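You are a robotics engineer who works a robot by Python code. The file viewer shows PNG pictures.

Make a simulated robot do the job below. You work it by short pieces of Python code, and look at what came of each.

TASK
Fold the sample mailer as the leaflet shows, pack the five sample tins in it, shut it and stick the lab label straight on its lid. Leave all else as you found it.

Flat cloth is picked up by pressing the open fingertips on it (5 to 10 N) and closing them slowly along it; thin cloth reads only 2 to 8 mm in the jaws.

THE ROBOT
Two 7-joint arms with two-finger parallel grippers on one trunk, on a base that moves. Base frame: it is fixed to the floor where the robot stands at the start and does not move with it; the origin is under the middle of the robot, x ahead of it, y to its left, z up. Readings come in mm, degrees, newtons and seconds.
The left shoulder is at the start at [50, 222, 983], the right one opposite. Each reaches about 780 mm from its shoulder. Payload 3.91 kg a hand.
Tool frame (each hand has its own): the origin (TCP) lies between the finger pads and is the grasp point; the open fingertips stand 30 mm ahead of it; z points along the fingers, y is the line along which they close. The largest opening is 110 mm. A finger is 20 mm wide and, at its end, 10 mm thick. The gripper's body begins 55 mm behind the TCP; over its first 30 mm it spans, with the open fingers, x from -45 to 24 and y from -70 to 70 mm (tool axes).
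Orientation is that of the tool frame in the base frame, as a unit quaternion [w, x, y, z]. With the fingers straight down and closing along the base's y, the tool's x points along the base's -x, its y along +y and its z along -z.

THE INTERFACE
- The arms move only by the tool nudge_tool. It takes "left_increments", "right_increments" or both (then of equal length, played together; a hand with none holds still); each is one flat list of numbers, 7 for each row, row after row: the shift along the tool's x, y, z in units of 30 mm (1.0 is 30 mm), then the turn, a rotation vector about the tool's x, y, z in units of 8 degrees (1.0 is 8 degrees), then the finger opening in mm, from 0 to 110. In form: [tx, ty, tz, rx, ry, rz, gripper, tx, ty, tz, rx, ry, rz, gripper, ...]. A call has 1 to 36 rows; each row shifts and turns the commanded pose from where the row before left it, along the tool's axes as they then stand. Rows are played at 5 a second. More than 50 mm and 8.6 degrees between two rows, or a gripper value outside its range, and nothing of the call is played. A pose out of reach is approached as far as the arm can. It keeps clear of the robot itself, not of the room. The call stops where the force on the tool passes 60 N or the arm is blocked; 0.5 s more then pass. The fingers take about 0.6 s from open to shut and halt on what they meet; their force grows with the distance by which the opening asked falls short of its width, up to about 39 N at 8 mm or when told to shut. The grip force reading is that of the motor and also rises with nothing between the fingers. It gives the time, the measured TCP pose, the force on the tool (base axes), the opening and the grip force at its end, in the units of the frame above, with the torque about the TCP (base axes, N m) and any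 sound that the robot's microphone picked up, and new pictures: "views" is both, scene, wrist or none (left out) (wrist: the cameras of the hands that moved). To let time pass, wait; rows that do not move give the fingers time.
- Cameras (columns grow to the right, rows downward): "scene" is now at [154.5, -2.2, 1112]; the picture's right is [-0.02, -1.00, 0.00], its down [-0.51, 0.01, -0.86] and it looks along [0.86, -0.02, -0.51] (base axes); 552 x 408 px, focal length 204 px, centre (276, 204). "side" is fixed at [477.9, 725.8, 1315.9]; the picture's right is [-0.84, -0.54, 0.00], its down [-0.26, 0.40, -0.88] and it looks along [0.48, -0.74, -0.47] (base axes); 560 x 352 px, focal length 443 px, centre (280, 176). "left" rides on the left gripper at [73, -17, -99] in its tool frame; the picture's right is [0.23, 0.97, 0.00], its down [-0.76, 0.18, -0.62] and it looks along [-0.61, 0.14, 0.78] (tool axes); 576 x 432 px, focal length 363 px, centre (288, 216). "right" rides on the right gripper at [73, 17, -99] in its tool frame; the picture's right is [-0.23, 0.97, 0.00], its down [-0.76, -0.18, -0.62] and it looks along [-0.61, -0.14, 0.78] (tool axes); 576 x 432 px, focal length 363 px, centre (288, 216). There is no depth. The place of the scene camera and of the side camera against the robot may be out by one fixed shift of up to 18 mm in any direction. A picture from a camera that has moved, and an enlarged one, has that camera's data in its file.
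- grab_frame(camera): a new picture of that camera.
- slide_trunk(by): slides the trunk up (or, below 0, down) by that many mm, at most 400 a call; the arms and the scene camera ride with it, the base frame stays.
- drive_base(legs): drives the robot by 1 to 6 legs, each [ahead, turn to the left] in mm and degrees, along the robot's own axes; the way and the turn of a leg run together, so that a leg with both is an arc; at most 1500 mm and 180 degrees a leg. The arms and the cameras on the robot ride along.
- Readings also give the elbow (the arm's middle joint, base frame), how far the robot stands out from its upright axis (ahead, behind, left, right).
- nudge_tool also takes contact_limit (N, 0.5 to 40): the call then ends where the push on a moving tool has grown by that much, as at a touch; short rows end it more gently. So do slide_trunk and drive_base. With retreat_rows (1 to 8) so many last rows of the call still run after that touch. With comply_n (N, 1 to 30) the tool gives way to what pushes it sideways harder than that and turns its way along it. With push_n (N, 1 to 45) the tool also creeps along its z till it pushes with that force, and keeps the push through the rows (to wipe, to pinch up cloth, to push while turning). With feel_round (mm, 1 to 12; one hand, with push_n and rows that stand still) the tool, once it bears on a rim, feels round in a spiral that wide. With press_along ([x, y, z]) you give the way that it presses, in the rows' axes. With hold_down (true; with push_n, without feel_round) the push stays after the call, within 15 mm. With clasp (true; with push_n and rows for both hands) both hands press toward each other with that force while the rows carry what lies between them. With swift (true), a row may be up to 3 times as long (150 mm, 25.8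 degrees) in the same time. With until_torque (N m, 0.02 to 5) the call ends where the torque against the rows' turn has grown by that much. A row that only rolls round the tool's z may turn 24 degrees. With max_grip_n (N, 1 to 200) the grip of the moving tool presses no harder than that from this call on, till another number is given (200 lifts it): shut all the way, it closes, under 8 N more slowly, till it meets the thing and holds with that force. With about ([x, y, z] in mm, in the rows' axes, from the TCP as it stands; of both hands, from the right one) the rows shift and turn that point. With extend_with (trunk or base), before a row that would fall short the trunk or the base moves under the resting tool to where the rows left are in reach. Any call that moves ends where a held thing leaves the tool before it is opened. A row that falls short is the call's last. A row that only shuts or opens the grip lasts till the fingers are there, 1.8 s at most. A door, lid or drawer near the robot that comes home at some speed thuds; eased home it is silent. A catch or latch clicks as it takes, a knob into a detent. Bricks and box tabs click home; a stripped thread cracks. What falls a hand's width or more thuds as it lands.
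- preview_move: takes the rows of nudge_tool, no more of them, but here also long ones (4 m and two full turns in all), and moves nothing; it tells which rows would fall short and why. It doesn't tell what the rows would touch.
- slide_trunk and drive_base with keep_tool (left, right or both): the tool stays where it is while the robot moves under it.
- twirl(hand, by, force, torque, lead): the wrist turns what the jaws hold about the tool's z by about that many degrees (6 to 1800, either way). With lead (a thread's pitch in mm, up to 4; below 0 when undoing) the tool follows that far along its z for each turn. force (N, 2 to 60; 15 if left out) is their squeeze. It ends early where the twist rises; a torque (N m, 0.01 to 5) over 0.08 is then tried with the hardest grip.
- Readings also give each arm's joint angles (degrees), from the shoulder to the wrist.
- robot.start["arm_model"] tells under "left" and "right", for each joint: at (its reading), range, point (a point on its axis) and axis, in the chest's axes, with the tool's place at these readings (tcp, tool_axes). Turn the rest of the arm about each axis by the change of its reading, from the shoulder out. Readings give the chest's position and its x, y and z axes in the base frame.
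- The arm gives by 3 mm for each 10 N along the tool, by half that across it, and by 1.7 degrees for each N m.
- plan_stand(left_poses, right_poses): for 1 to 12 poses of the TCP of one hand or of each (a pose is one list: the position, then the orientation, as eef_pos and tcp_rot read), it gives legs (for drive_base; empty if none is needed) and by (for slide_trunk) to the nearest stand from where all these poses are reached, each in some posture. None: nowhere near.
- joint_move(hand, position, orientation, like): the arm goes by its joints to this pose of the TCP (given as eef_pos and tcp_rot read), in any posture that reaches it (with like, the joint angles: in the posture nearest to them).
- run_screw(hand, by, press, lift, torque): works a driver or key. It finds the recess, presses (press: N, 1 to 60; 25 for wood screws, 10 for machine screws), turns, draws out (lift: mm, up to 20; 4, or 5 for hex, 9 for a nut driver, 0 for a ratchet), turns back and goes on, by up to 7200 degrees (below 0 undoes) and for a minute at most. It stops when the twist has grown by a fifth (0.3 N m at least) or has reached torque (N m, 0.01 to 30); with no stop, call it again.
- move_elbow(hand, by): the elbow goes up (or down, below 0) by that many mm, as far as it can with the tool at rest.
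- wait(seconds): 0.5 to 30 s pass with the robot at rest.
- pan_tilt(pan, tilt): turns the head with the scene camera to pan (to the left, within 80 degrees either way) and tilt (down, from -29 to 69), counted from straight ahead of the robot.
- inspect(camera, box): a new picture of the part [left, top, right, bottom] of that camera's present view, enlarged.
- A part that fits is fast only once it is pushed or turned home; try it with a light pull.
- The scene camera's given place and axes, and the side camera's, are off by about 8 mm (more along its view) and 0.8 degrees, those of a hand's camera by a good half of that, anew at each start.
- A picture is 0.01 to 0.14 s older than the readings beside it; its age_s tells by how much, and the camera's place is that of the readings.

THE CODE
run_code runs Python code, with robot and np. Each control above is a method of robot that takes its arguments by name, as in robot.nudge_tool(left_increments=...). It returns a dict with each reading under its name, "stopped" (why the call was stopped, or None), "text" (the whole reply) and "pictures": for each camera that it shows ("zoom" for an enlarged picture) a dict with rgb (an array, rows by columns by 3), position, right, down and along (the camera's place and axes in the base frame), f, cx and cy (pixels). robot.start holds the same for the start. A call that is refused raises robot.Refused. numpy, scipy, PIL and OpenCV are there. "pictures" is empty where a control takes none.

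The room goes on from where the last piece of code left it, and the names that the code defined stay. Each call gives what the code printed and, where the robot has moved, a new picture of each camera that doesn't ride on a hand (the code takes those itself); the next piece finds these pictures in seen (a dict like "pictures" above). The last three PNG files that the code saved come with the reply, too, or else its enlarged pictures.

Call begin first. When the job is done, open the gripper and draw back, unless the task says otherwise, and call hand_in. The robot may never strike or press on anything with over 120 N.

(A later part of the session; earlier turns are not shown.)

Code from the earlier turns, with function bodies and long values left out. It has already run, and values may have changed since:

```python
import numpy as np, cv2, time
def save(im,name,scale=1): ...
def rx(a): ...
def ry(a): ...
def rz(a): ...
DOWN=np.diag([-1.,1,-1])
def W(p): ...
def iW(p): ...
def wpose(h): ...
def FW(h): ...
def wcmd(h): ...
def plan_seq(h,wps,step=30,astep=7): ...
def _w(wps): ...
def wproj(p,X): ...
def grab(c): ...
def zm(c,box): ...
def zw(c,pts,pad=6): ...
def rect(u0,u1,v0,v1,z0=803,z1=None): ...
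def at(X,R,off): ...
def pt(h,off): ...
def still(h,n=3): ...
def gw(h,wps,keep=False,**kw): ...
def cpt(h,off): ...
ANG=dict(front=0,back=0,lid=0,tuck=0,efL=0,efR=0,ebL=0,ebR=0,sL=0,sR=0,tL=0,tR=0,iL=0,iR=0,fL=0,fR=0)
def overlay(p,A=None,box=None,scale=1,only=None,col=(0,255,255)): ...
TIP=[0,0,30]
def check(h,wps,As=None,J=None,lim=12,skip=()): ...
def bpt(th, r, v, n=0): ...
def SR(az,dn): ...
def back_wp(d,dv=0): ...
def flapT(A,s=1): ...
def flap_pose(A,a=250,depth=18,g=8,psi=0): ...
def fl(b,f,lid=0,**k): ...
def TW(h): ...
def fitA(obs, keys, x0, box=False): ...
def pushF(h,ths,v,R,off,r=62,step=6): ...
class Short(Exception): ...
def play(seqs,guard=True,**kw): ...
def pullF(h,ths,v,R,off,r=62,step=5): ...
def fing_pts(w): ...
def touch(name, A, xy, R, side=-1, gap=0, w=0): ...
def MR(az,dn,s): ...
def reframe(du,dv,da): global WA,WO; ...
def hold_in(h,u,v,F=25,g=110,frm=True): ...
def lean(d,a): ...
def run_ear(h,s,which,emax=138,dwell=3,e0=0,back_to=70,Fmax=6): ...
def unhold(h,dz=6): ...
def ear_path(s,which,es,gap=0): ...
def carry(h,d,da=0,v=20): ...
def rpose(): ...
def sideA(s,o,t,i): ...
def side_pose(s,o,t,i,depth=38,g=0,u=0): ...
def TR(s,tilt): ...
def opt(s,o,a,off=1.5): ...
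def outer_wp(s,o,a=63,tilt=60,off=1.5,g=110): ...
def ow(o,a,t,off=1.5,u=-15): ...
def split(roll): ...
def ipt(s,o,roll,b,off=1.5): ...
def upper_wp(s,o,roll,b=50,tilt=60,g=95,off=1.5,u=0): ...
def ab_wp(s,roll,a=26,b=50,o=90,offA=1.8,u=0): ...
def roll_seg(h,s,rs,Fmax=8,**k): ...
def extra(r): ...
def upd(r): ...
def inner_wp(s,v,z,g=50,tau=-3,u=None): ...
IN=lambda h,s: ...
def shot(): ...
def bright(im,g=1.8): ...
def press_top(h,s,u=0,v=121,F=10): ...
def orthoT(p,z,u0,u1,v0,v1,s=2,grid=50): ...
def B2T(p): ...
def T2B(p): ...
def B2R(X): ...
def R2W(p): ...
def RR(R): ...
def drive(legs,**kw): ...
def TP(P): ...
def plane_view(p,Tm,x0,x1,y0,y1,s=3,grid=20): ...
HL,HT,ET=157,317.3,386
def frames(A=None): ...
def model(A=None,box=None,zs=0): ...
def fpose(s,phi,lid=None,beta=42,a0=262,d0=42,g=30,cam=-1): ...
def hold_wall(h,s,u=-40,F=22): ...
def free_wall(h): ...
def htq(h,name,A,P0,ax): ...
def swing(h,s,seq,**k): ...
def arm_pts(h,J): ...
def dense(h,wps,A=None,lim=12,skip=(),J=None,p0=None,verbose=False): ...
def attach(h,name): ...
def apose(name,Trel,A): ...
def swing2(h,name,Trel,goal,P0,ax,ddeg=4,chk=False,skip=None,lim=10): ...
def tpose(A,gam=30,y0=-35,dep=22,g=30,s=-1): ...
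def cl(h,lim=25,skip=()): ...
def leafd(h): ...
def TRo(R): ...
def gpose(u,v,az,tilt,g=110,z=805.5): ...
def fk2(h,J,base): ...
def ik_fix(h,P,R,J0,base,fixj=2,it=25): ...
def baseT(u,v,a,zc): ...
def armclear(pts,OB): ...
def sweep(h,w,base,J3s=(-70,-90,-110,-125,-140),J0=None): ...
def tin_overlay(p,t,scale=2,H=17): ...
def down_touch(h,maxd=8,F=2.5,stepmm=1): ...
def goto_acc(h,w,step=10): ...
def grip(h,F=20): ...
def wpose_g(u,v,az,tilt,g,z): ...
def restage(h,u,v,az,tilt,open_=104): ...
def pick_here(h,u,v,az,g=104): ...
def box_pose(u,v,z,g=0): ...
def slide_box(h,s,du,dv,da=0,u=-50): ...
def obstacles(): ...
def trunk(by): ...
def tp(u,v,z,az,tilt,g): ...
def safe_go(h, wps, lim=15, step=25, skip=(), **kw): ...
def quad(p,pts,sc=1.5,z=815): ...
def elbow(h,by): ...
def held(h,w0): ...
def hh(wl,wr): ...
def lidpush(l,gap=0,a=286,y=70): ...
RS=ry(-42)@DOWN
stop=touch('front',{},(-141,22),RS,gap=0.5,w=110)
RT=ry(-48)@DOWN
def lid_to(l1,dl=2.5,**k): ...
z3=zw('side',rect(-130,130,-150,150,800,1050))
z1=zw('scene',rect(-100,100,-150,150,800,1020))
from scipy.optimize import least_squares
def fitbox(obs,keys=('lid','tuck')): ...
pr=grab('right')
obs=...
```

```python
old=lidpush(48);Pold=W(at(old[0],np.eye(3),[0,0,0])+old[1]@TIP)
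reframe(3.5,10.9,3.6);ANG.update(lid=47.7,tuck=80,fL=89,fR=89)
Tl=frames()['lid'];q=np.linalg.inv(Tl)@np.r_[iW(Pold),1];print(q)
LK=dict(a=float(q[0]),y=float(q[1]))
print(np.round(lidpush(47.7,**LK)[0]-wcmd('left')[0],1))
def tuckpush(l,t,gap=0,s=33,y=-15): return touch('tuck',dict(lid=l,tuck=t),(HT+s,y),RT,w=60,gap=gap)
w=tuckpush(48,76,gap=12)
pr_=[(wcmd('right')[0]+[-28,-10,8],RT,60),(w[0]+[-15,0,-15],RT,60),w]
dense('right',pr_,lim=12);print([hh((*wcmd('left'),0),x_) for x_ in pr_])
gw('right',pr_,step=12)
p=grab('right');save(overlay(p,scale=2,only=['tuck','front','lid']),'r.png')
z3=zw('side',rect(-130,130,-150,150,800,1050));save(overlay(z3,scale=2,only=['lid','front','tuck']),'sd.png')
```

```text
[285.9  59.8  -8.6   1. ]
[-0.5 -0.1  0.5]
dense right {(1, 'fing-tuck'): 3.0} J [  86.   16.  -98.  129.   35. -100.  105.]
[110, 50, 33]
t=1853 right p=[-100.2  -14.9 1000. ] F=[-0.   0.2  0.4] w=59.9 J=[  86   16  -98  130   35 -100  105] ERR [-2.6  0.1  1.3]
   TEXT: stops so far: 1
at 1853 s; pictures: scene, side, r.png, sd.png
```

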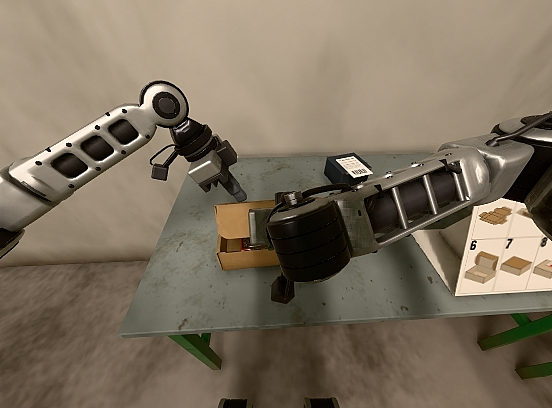

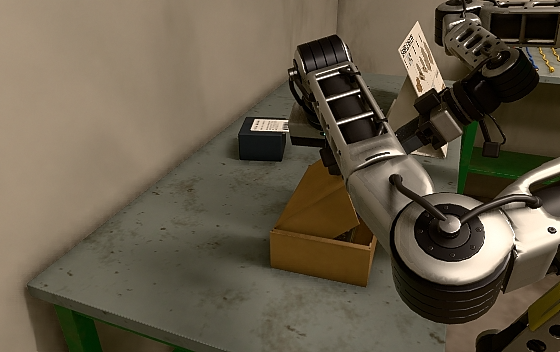

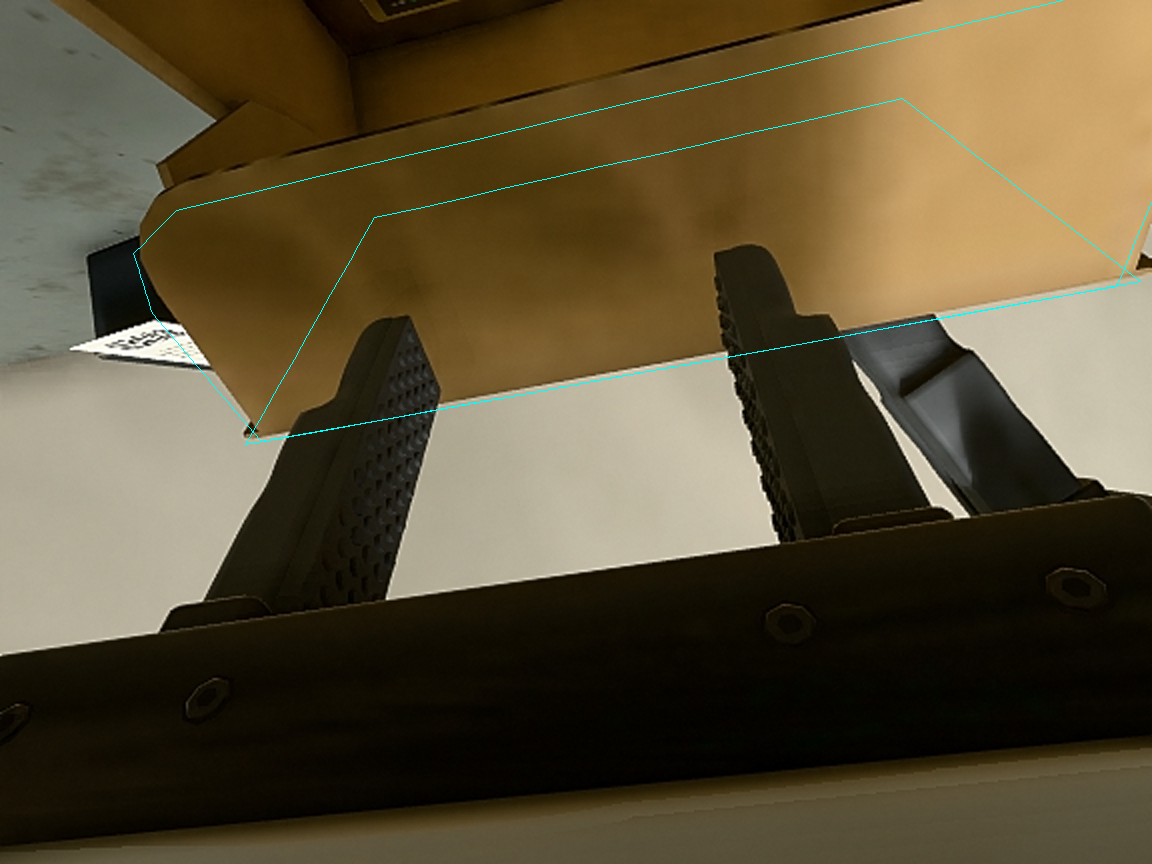

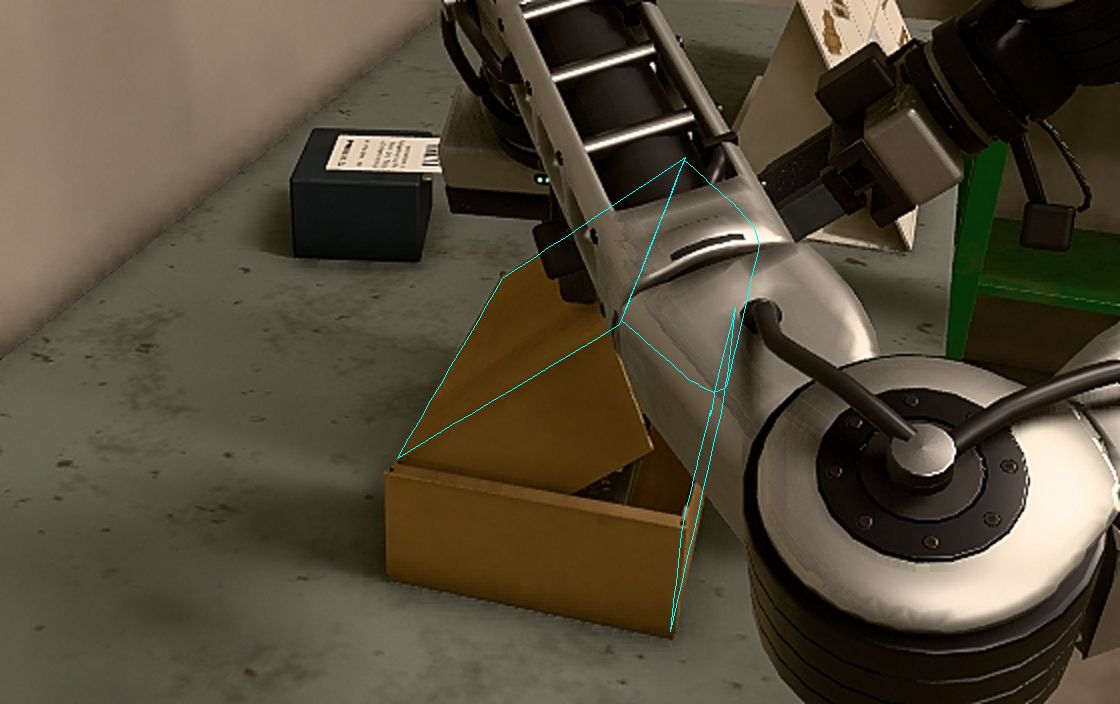

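```python
ANG['tuck']=86
def both_to(l1,t1,s=42,n=None):
    l0,t0=ANG['lid'],ANG['tuck'];n=n or max(2,int(max(abs(l1-l0)/1.5,abs(t1-t0)/3)))
    L=[];R_=[]
    for k in np.linspace(0,1,n+1)[1:]:
        l,t=l0+k*(l1-l0),t0+k*(t1-t0);L.append(lidpush(l,**LK));R_.append(tuckpush(l,t,s=s))
    play({'left':plan_seq('left',_w(L),30,7),'right':plan_seq('right',_w(R_),30,7)});ANG.update(lid=l1,tuck=t1)
    print(l1,t1,'FL',still('left'),'FR',still('right'),'errR',np.round(wpose('right')[0]-wcmd('right')[0],1),'errL',np.round(wpose('left')[0]-wcmd('left')[0],1))
print(goto_acc('right',tuckpush(47.7,86,gap=2,s=42),4))
both_to(51,97);both_to(55,109);both_to(58,111)
p=grab('right');save(overlay(p,scale=2,only=['tuck','front','lid']),'r.png')
z3=zw('side',rect(-130,130,-150,150,800,1050));save(overlay(z3,scale=2,only=['lid','front','tuck']),'sd.png')
z1=zw('scene',rect(-100,100,-150,150,800,1020));save(overlay(z1,scale=2,only=['lid','front','tuck']),'s.png')
```

```text
[0.9 2.2 1.8]
51 97 FL [-0.1  0.4  0. ] FR [-1.2  1.2  1.7] errR [-3.3  0.5 -2.8] errL [ 0.1 -0.6  1.3]
55 109 FL [ 0.8 -0.8  0.6] FR [-2.  -0.   1.3] errR [-1.7  0.9  0.3] errL [ 0.2 -0.1  1.4]
58 111 FL [ 1.9 -0.3  1.2] FR [-2.6  0.2  0. ] errR [-3.1 -0.3 -1.4] errL [-0.4 -1.7 -1. ]
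at 1862 s; pictures: scene, side, r.png, sd.png, s.png
```

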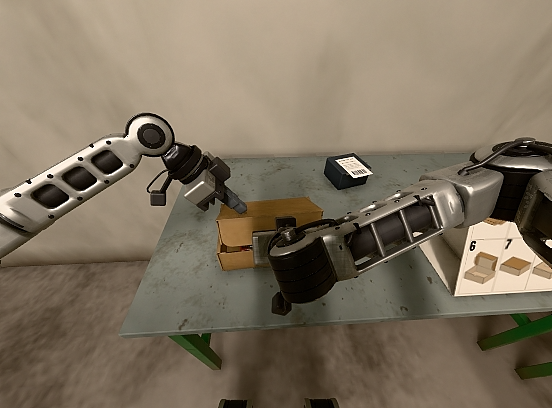

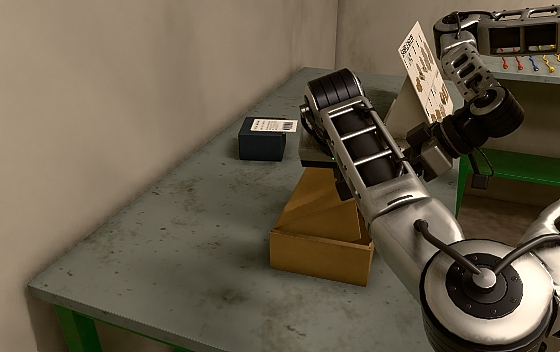

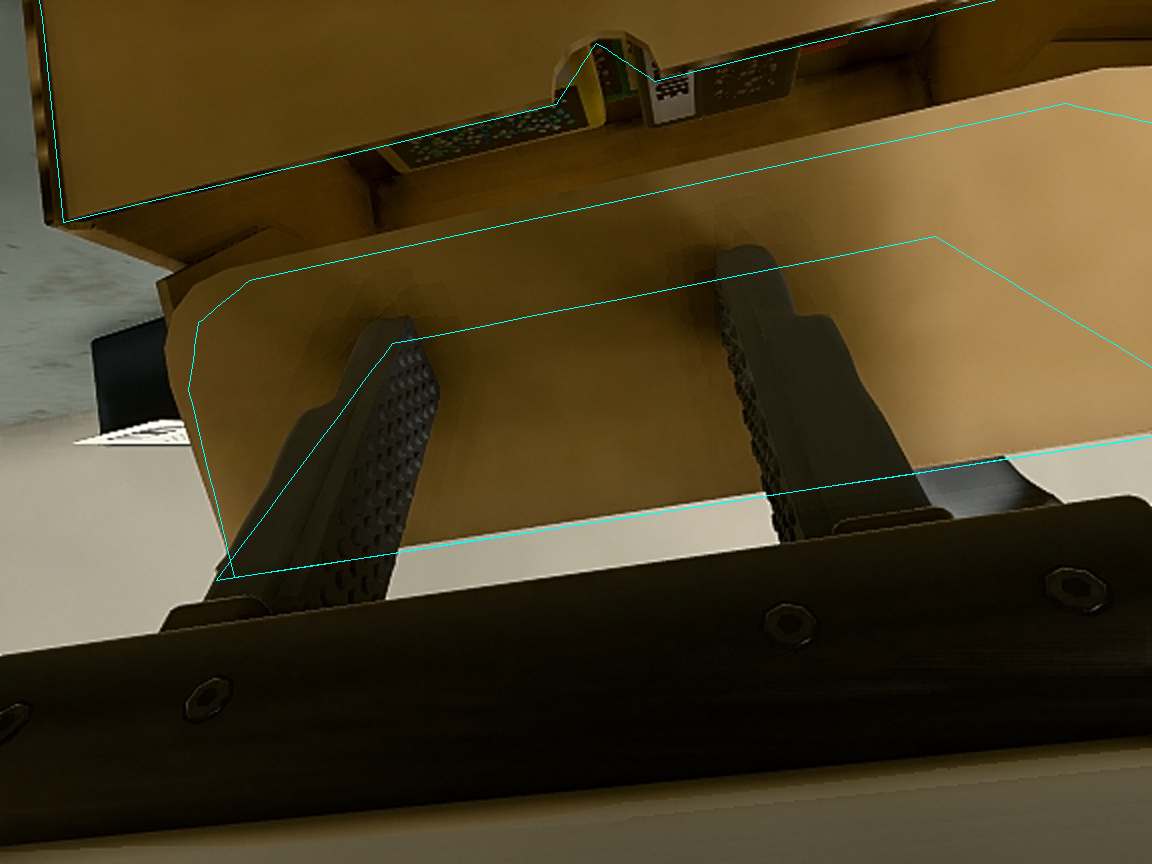

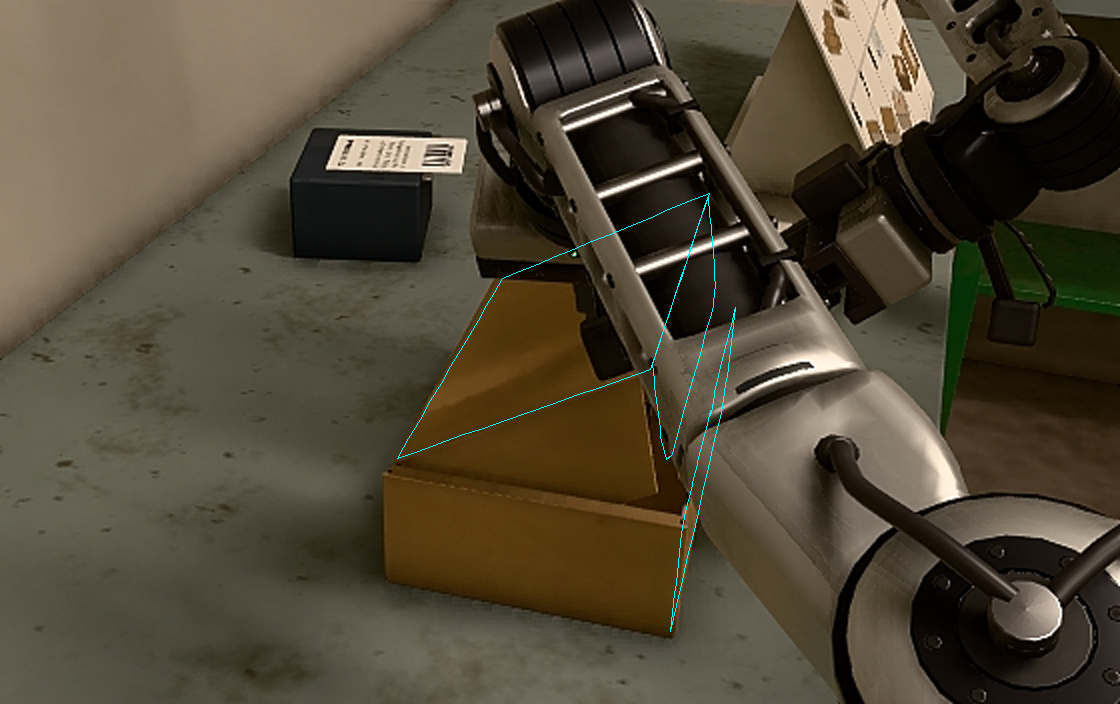

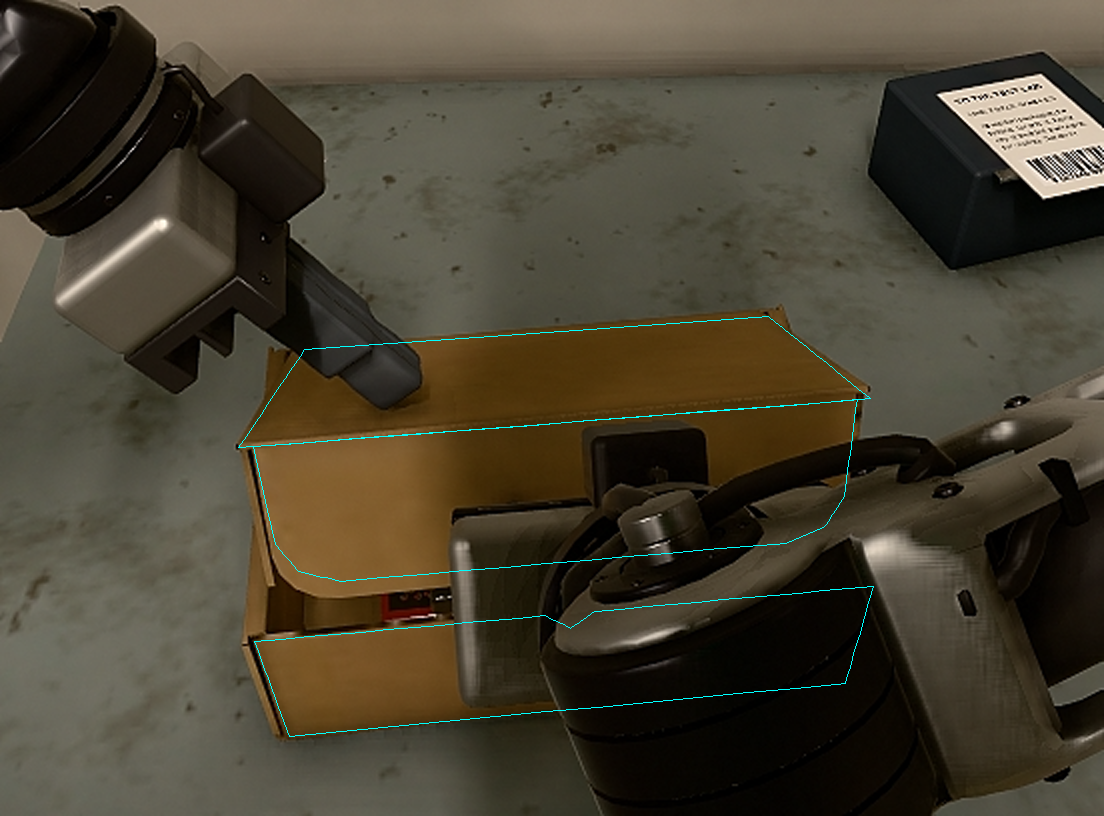

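```python
obs=[(z3,2,(384,581),None,(83,127.5,800)),(z3,2,(671,638),None,(-83,127.5,800)),(z1,2,(279,737),None,(-83,127.5,800)),(z1,2,(243,645),None,(-83,127.5,878.5)),
(z1,2,(238,443),'lid',(HT+1,115,-1.5)),(z1,2,(869,387),'lid',(HT+1,-115,-1.5)),(z1,2,(340,598),'tuck',(ET,88,-1.5)),(p,2,(228,269),'tuck',(ET,-88,-1.5)),(p,2,(1100,69),'tuck',(ET,88,-1.5)),
(p,2,(49,223),None,(-83,-127.5,878.5)),(p,2,(600,32),None,(-82.5,0,866.5)),(p,2,(216,572),'lid',(HT+1,-115,-1.5))]
x=fitbox(obs,('lid','tuck'))
for l in (58,62,65,68):
    for t in (x[4],108,110):
        T=frames(dict(lid=l,tuck=t))['tuck'];print(l,round(t),np.round(T[:3,:3]@[ET,0,-1.5]+T[:3,3],1),end=' | ')
    print()
```

```text
[  1.9   0.8   0.3  58.8 102.5] [ 0.4 -1.  -0.5  0.8 -0.5  1.7 -0.9 -1.2 -0.9  1.8 -0.   3.4 -0.9  1.6 -0.4  0.9 -1.   2.5  0.3  2.8 -0.5  2.6  0.8  1.8]
58 103 [-79.8   0.  897.3] | 58 108 [-73.5   0.  895.3] | 58 110 [-71.2   0.  894.8] | 
62 103 [-80.8   0.  886.1] | 62 108 [-74.4   0.  884.5] | 62 110 [-72.    0.  884.1] | 
65 103 [-81.    0.  877.6] | 65 108 [-74.5   0.  876.4] | 65 110 [-72.2   0.  876.1] | 
68 103 [-80.8   0.  869.2] | 68 108 [-74.3   0.  868.3] | 68 110 [-71.9   0.  868.1] |
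at 1862 s; pictures: none, as the robot has not moved
```

```python
reframe(1.9,0.8,0.3);LK['y']-=0.8;LK['a']+=1.5
both_to(59,115,n=3);both_to(62,115,n=3)
p=grab('right');save(overlay(p,dict(tuck=108),scale=2,only=['tuck','front','lid']),'r.png')
z1=zw('scene',rect(-100,100,-150,150,800,1020));save(overlay(z1,dict(tuck=108),scale=2,only=['lid','front','tuck']),'s.png')
```

```text
59 115 FL [2.1 0.9 2.2] FR [-3.1 -0.3 -0.8] errR [-2.  -0.6  0. ] errL [-1.3 -0.6 -0.3]
62 115 FL [0.7 0.2 0.9] FR [-3.   0.1  0.9] errR [-2.9 -0.1 -1.4] errL [ 0.5 -0.8 -0.7]
at 1867 s; pictures: scene, side, r.png, s.png
```

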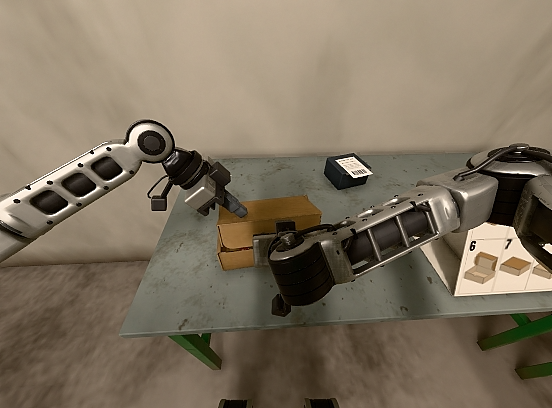

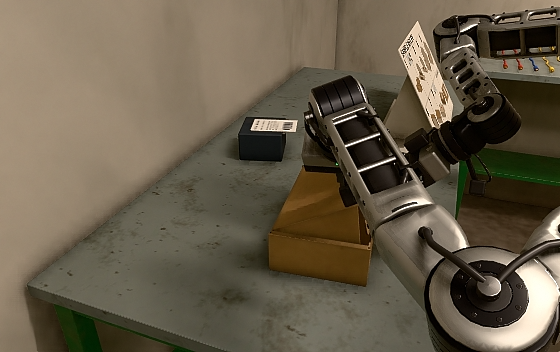

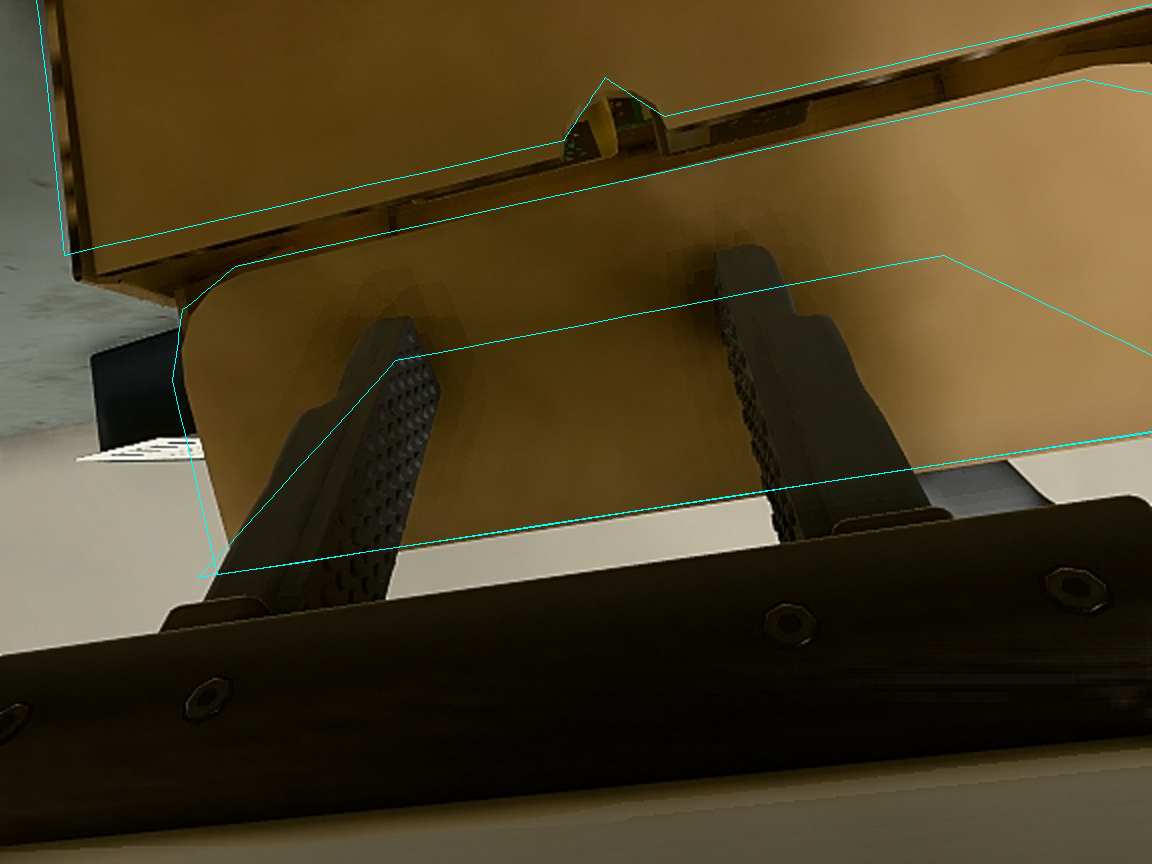

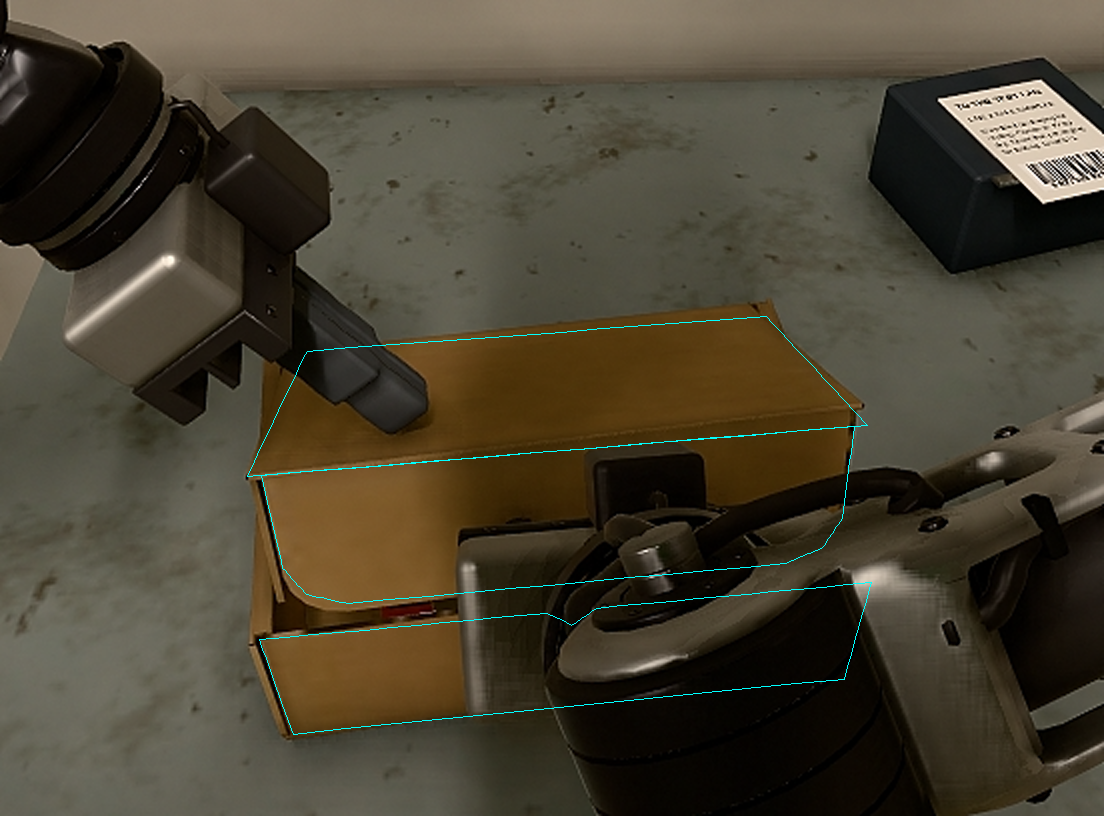

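```python
obs=[(z1,2,(284,738),None,(-83,127.5,800)),(z1,2,(249,646),None,(-83,127.5,878.5)),
(z1,2,(248,475),'lid',(HT+1,115,-1.5)),(z1,2,(863,405),'lid',(HT+1,-115,-1.5)),(z1,2,(770,301),None,(83,-127.5,878.5)),(z1,2,(345,611),'tuck',(ET,88,-1.5)),(p,2,(240,268),'tuck',(ET,-88,-1.5)),(p,2,(1112,63),'tuck',(ET,88,-1.5)),
(p,2,(74,279),None,(-83,-127.5,878.5)),(p,2,(617,92),None,(-82.5,0,866.5))]
x=fitbox(obs,('lid','tuck'))
for l in (x[3],65,68):
    T=frames(dict(lid=l,tuck=x[4]))['tuck'];print(l,np.round(T[:3,:3]@[ET,0,-1.5]+T[:3,3],1))
zz=zm('scene',[212,215,262,255]);save(zz['rgb'],'z.png',1.5)
```

```text
[  4.8   3.4   2.3  62.2 102.5] [-0.6  1.4 -1.4 -1.2 -2.3 -0.  -1.2  0.2  1.8 -1.7  0.2  1.9 -0.4  0.7 -1.8  0.6  1.1 -1.2 -2.1 -1.3]
62.2370653204705 [-80.8   0.  885.4]
65 [-81.    0.  877.6]
68 [-80.8   0.  869.2]
at 1867 s; pictures: z.png
```

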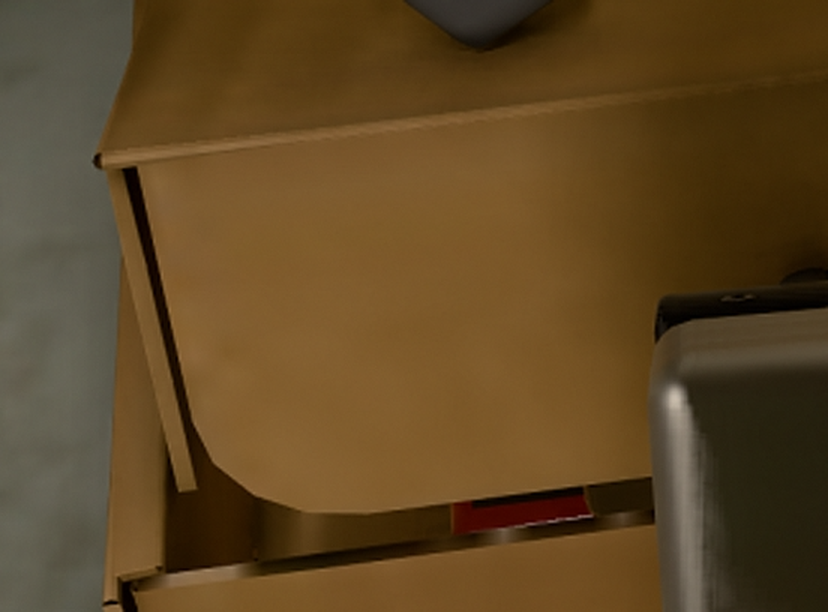

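```python
Pold=W(cpt('left',TIP))
reframe(4.8,3.4,2.3);ANG.update(lid=62.2,tuck=102.5)
q=np.linalg.inv(frames()['lid'])@np.r_[iW(Pold),1];LK=dict(a=float(q[0]),y=float(q[1]));print(q,np.round(lidpush(62.2,**LK)[0]-wcmd('left')[0],1))
def tuckpush(l,t,gap=0,s=33,y=None): return touch('tuck',dict(lid=l,tuck=t),(HT+s,YT if y is None else y),RT,w=60,gap=gap)
for YT in (25,35,45): print(YT,[hh(lidpush(l,**LK),tuckpush(l0,t,s=52)) for l,l0,t in((62,62,84),(62,62,112),(70,65,112))])
YT=40
check('right',[tuckpush(62,84,s=52,gap=4),tuckpush(62,112,s=52),tuckpush(66,112,s=52)],[dict(tuck=84),dict(tuck=112),dict(lid=66,tuck=112)],skip=('tuck',))
```

```text
[289.6  57.   -8.3   1. ] [-0.4  0.   0.6]
25 [30, 24, 14]
35 [26, 19, 9]
45 [23, 14, 6]
0 [-118.   40.  933.] J [  73    6 -103  120   22 -100  105]  []
1 [-96.  40. 921.] J [ 68   8 -99 115  18 -97  98]  []
2 [-98.  40. 910.] J [ 61   9 -96 115  12 -98  93]  ['fing-front 4']
at 1867 s; pictures: none, as the robot has not moved
```

```python
def lidpush(l,gap=0,a=286,y=70,side=35):
    R=rx(-side)@rz(-85)@DOWN
    return touch('lid',dict(lid=l),(a,y),R,gap=gap)
YT=42
print([hh(lidpush(l,side=52,**LK),tuckpush(l0,t,s=52)) for l,l0,t in((62,62,84),(62,62,112),(70,65,112))])
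p0,R0=wcmd('right')
gw('right',[(p0+[-22,0,0],RT,60)],step=4,quiet=True);print(FW('left'),FW('right'))
gw('left',[lidpush(62.2,side=s_,**LK) for s_ in np.linspace(35,52,6)[1:]],keep=True,quiet=True);LK['side']=52
ANG['tuck']=87
gw('right',[tuckpush(62.2,84,s=52,gap=6)],step=10,quiet=True);print(goto_acc('right',tuckpush(62.2,86,s=52,gap=2),4),FW('left'),FW('right'))
p=grab('right');save(overlay(p,scale=2,only=['tuck','front','lid']),'r.png')
z1=zw('scene',rect(-100,100,-150,150,800,1020));save(overlay(z1,scale=2,only=['lid','front','tuck']),'s.png')
```

```text
[26, 16, 8]
[0.3 0.5 1. ] [ 0.  -0.2 -0.3]
[ 2.5  0.1 -1.2] [ 0.1 -0.2  0.2] [-0.2 -0.4  0.2]
at 1874 s; pictures: scene, side, r.png, s.png
```

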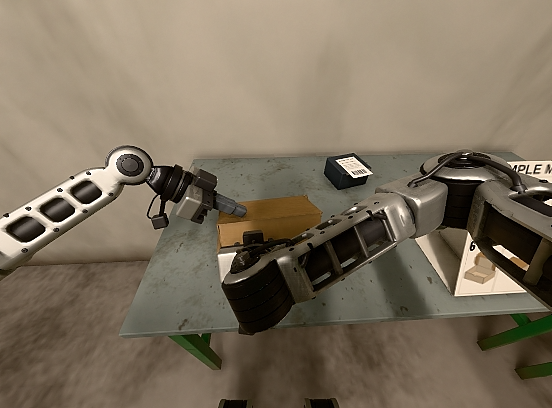

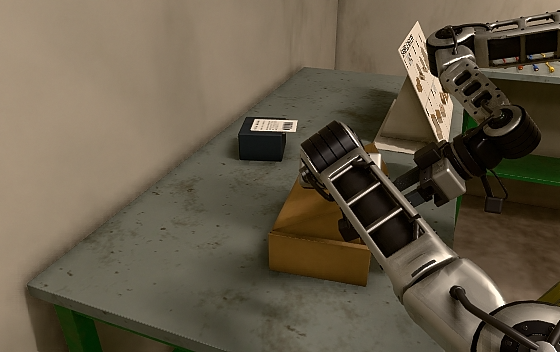

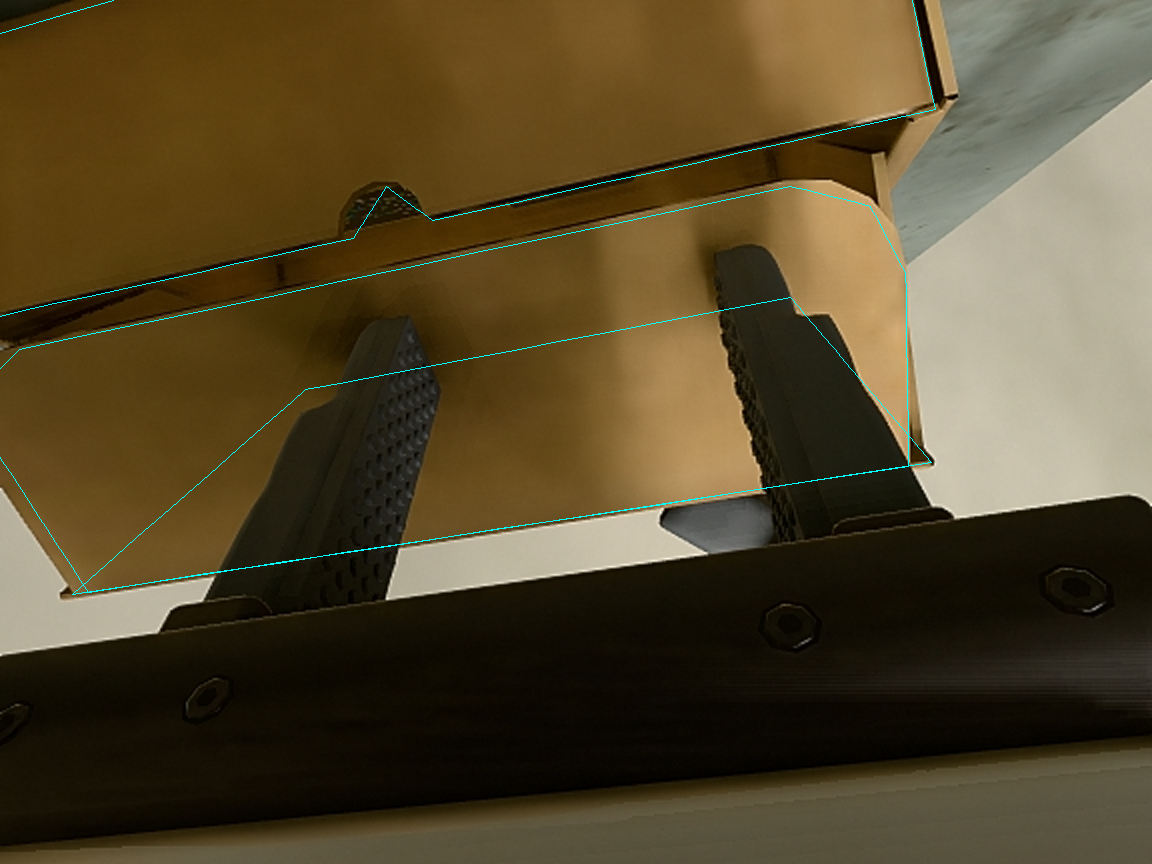

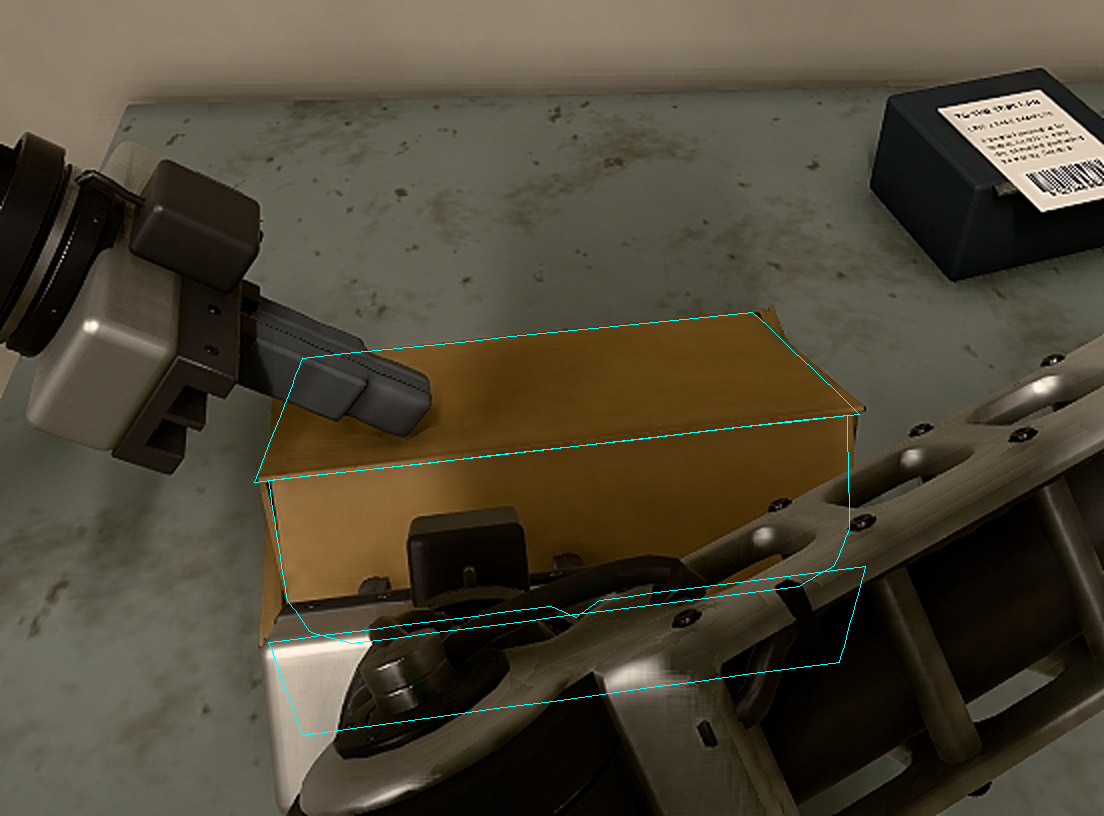

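```python
for t,s_ in((94,51),(101,49),(108,47),(113,46)):
    gw('right',[tuckpush(62.2,t,s=s_)],step=2,keep=True,quiet=True)
    print(t,'FR',still('right'),'FL',FW('left'),np.round(wpose('right')[0]-wcmd('right')[0],1))
p=grab('right');save(overlay(p,dict(tuck=108),scale=2,only=['tuck','front','lid']),'r.png')
z1=zw('scene',rect(-100,100,-150,150,800,1020));save(overlay(z1,dict(tuck=108),scale=2,only=['lid','front','tuck']),'s.png')
```

```text
94 FR [-1.   0.8  1.4] FL [-0.1  0.3  0.5] [-2.1  1.3  0.3]
101 FR [-1.  -0.4 -0.4] FL [0.4 1.  2.5] [-1.1  1.1  1. ]
108 FR [-3.3 -0.9 -0.8] FL [2.1 0.2 2.5] [-1.9 -0.9  0.7]
113 FR [-3.9 -2.2 -0.6] FL [2.  0.8 0.9] [-3.5  2.2  0.2]
at 1880 s; pictures: scene, side, r.png, s.png
```

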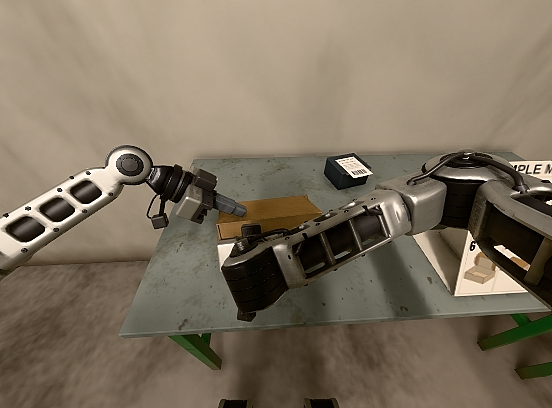

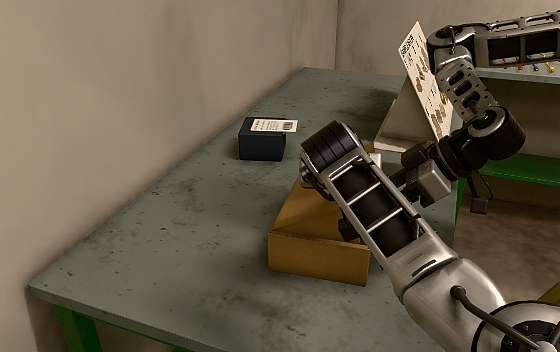

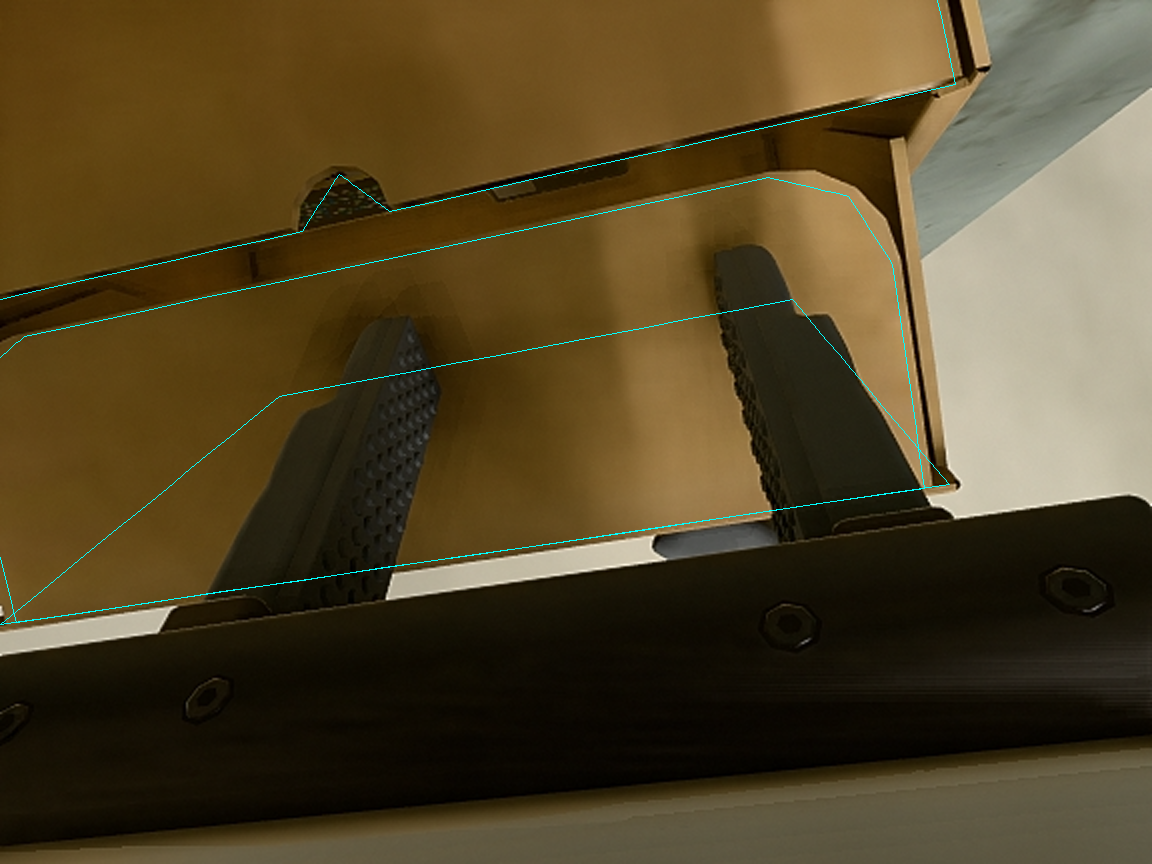

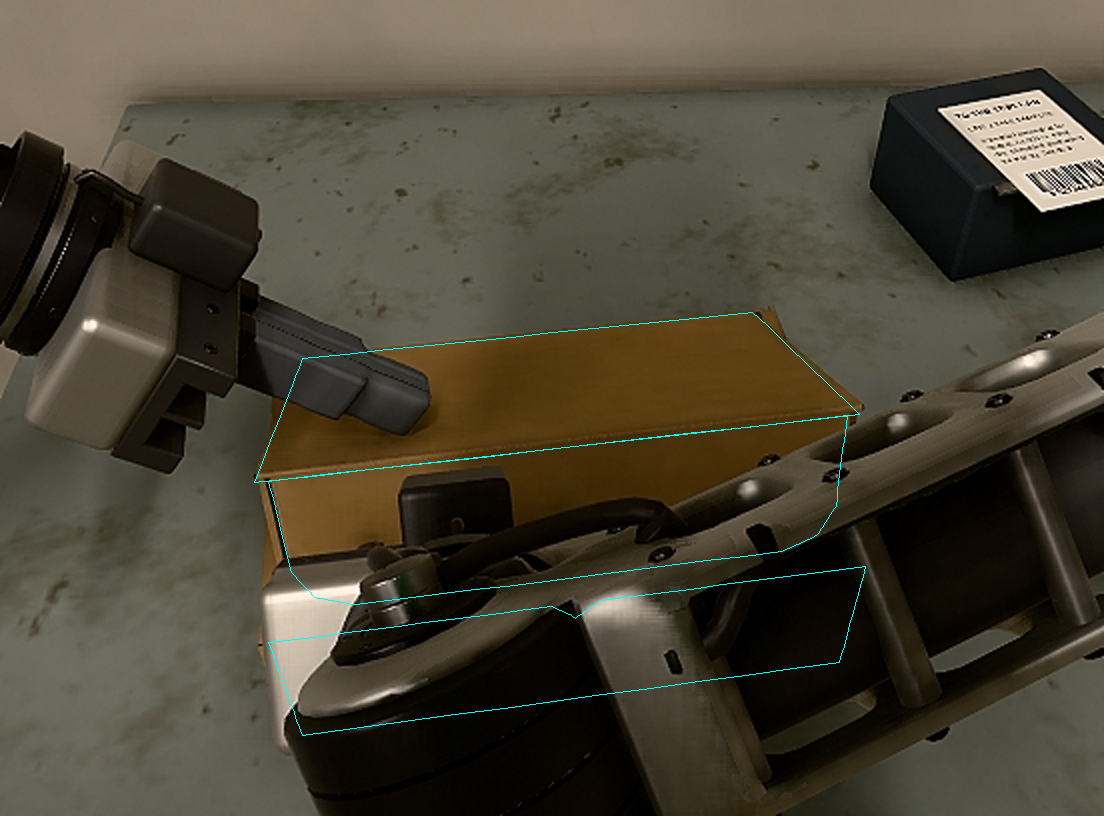

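```python
gw('right',[tuckpush(62.2,115.5,s=45.5)],step=2,keep=True,quiet=True)
for l,s_ in((63.7,44),(65.2,42.5),(66.7,41),(68.2,39.5),(69.7,38),(71.2,36)):
    L=lidpush(l,**LK);R_=tuckpush(l,115.5,s=s_)
    play({'left':plan_seq('left',_w([L]),2,7),'right':plan_seq('right',_w([R_]),2,7)})
    f=still('left');print(l,'FL',f,'FR',FW('right'),np.round(wpose('left')[0]-wcmd('left')[0],1),np.round(wpose('right')[0]-wcmd('right')[0],1),hh(L,R_))
    ANG['lid']=l
    if f[2]>8: break
p=grab('right');save(overlay(p,dict(tuck=107),scale=2,only=['tuck','front','lid']),'r.png')
```

```text
63.7 FL [ 3.2 -1.2  2.5] FR [-3.   0.2 -2.8] [ 0.1 -1.  -0. ] [-3.3  0.7 -0.5] 11
65.2 FL [ 2.8 -0.5  1.7] FR [-3.4 -0.1 -1.5] [ 1.3 -0.7  0.5] [-3.1  1.2  0.3] 10
66.7 FL [ 3.6 -1.4  1.2] FR [-2.5  0.1 -1.9] [0.4 0.1 1.3] [-2.5  0.6  0.1] 10
68.2 FL [ 2.9 -0.3  1.3] FR [-3.3 -0.2 -1. ] [ 0.2 -0.5  2.1] [-3.7  1.1 -0.5] 9
69.7 FL [4.  1.2 3. ] FR [-3.7 -1.1 -2.1] [0.6 0.6 2.3] [-2.1  1.8  0.3] 8
71.2 FL [3.  1.5 4. ] FR [-2.8 -0.5 -2.5] [0.3 0.5 0.7] [-3.1  1.5 -0.5] 7
at 1890 s; pictures: scene, side, r.png
```

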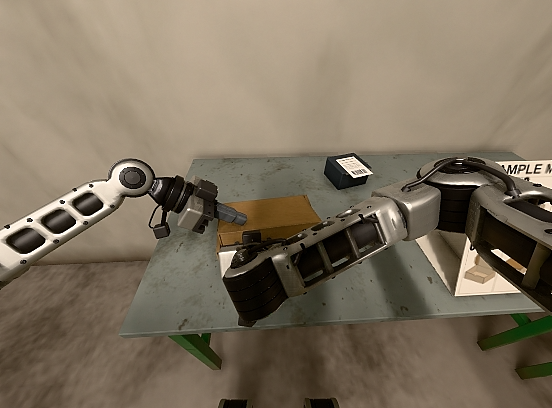

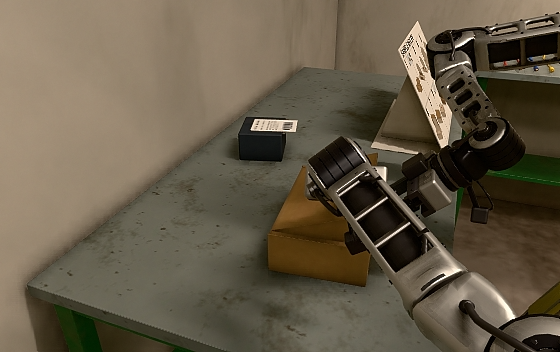

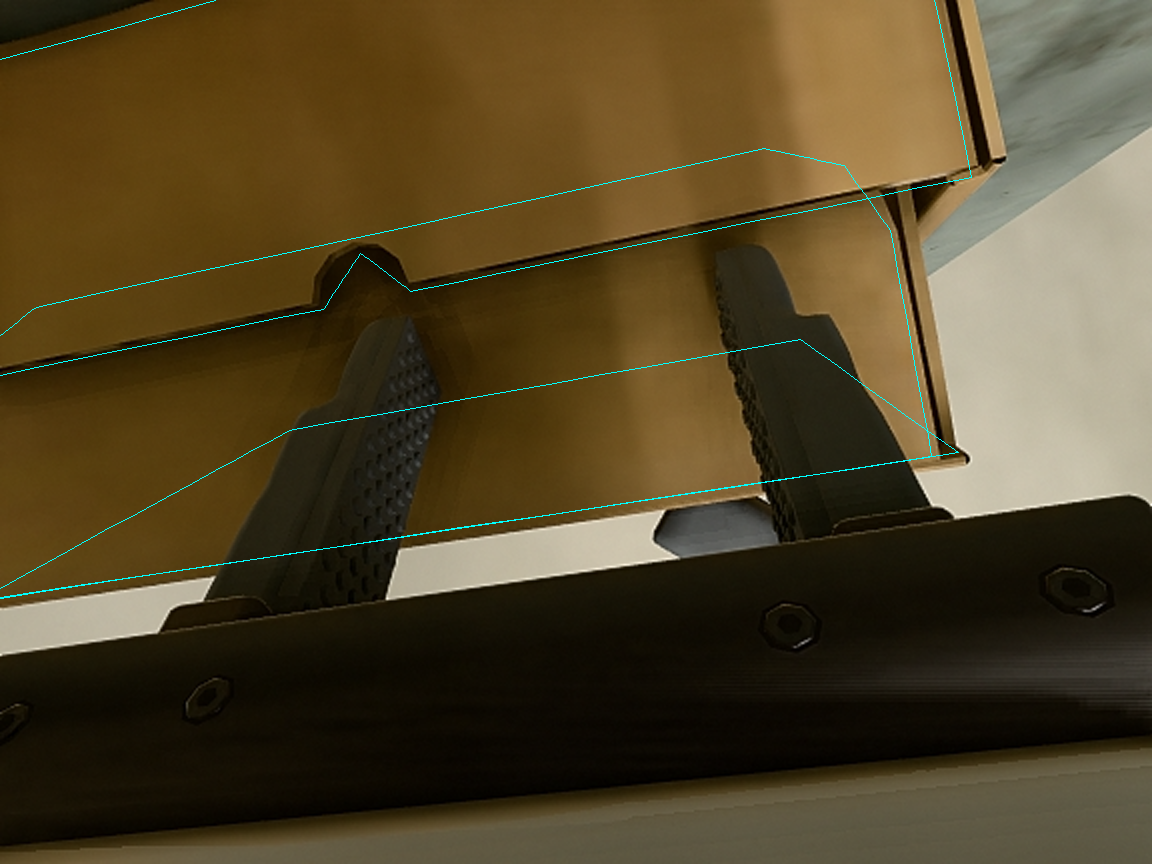

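```python
p0,R0=wcmd('right');gw('right',[(p0+[-12,0,2],RT,60)],step=3,quiet=True,keep=True)
gw('right',[(p0+[-40,0,15],RT,60),(np.array([-150,-120,960.]),ry(-20)@rz(10)@DOWN,60)],quiet=True)
print(FW('left'))
for l,sd_ in((74,46),(77,40),(80,34),(83,30),(85,30),(87,30),(88.5,30)):
    LK['side']=sd_;gw('left',[lidpush(l,**LK)],step=3,astep=3,keep=True,quiet=True);ANG['lid']=l
    f=still('left');print(l,f,np.round(wpose('left')[0]-wcmd('left')[0],1))
    if f[2]>10: break
ANG['tuck']=92
z1=zw('scene',rect(-100,100,-150,150,800,940));save(overlay(z1,scale=2,only=['lid','front']),'s.png')
save(grab('right')['rgb'],'r.png',2)
```

```text
[-0.2 -0.   1.1]
74 [-0.6 -1.4  0.9] [-0.3 -0.4 -0.4]
77 [ 1.2 -0.8  0.8] [0.5 0.9 0.3]
80 [-0.1  2.3  1.4] [ 0.1 -1.2 -0.9]
83 [0.6 0.5 2.1] [-0.2  0.7  0.1]
85 [1.2 0.5 0.2] [-0.7  0.3  1.3]
87 [ 0.5 -0.   1.4] [-0.9 -0.6  0.8]
88.5 [ 2.1 -1.3  1.3] [-1.  -0.9 -0.9]
at 1904 s; pictures: scene, side, s.png, r.png
```

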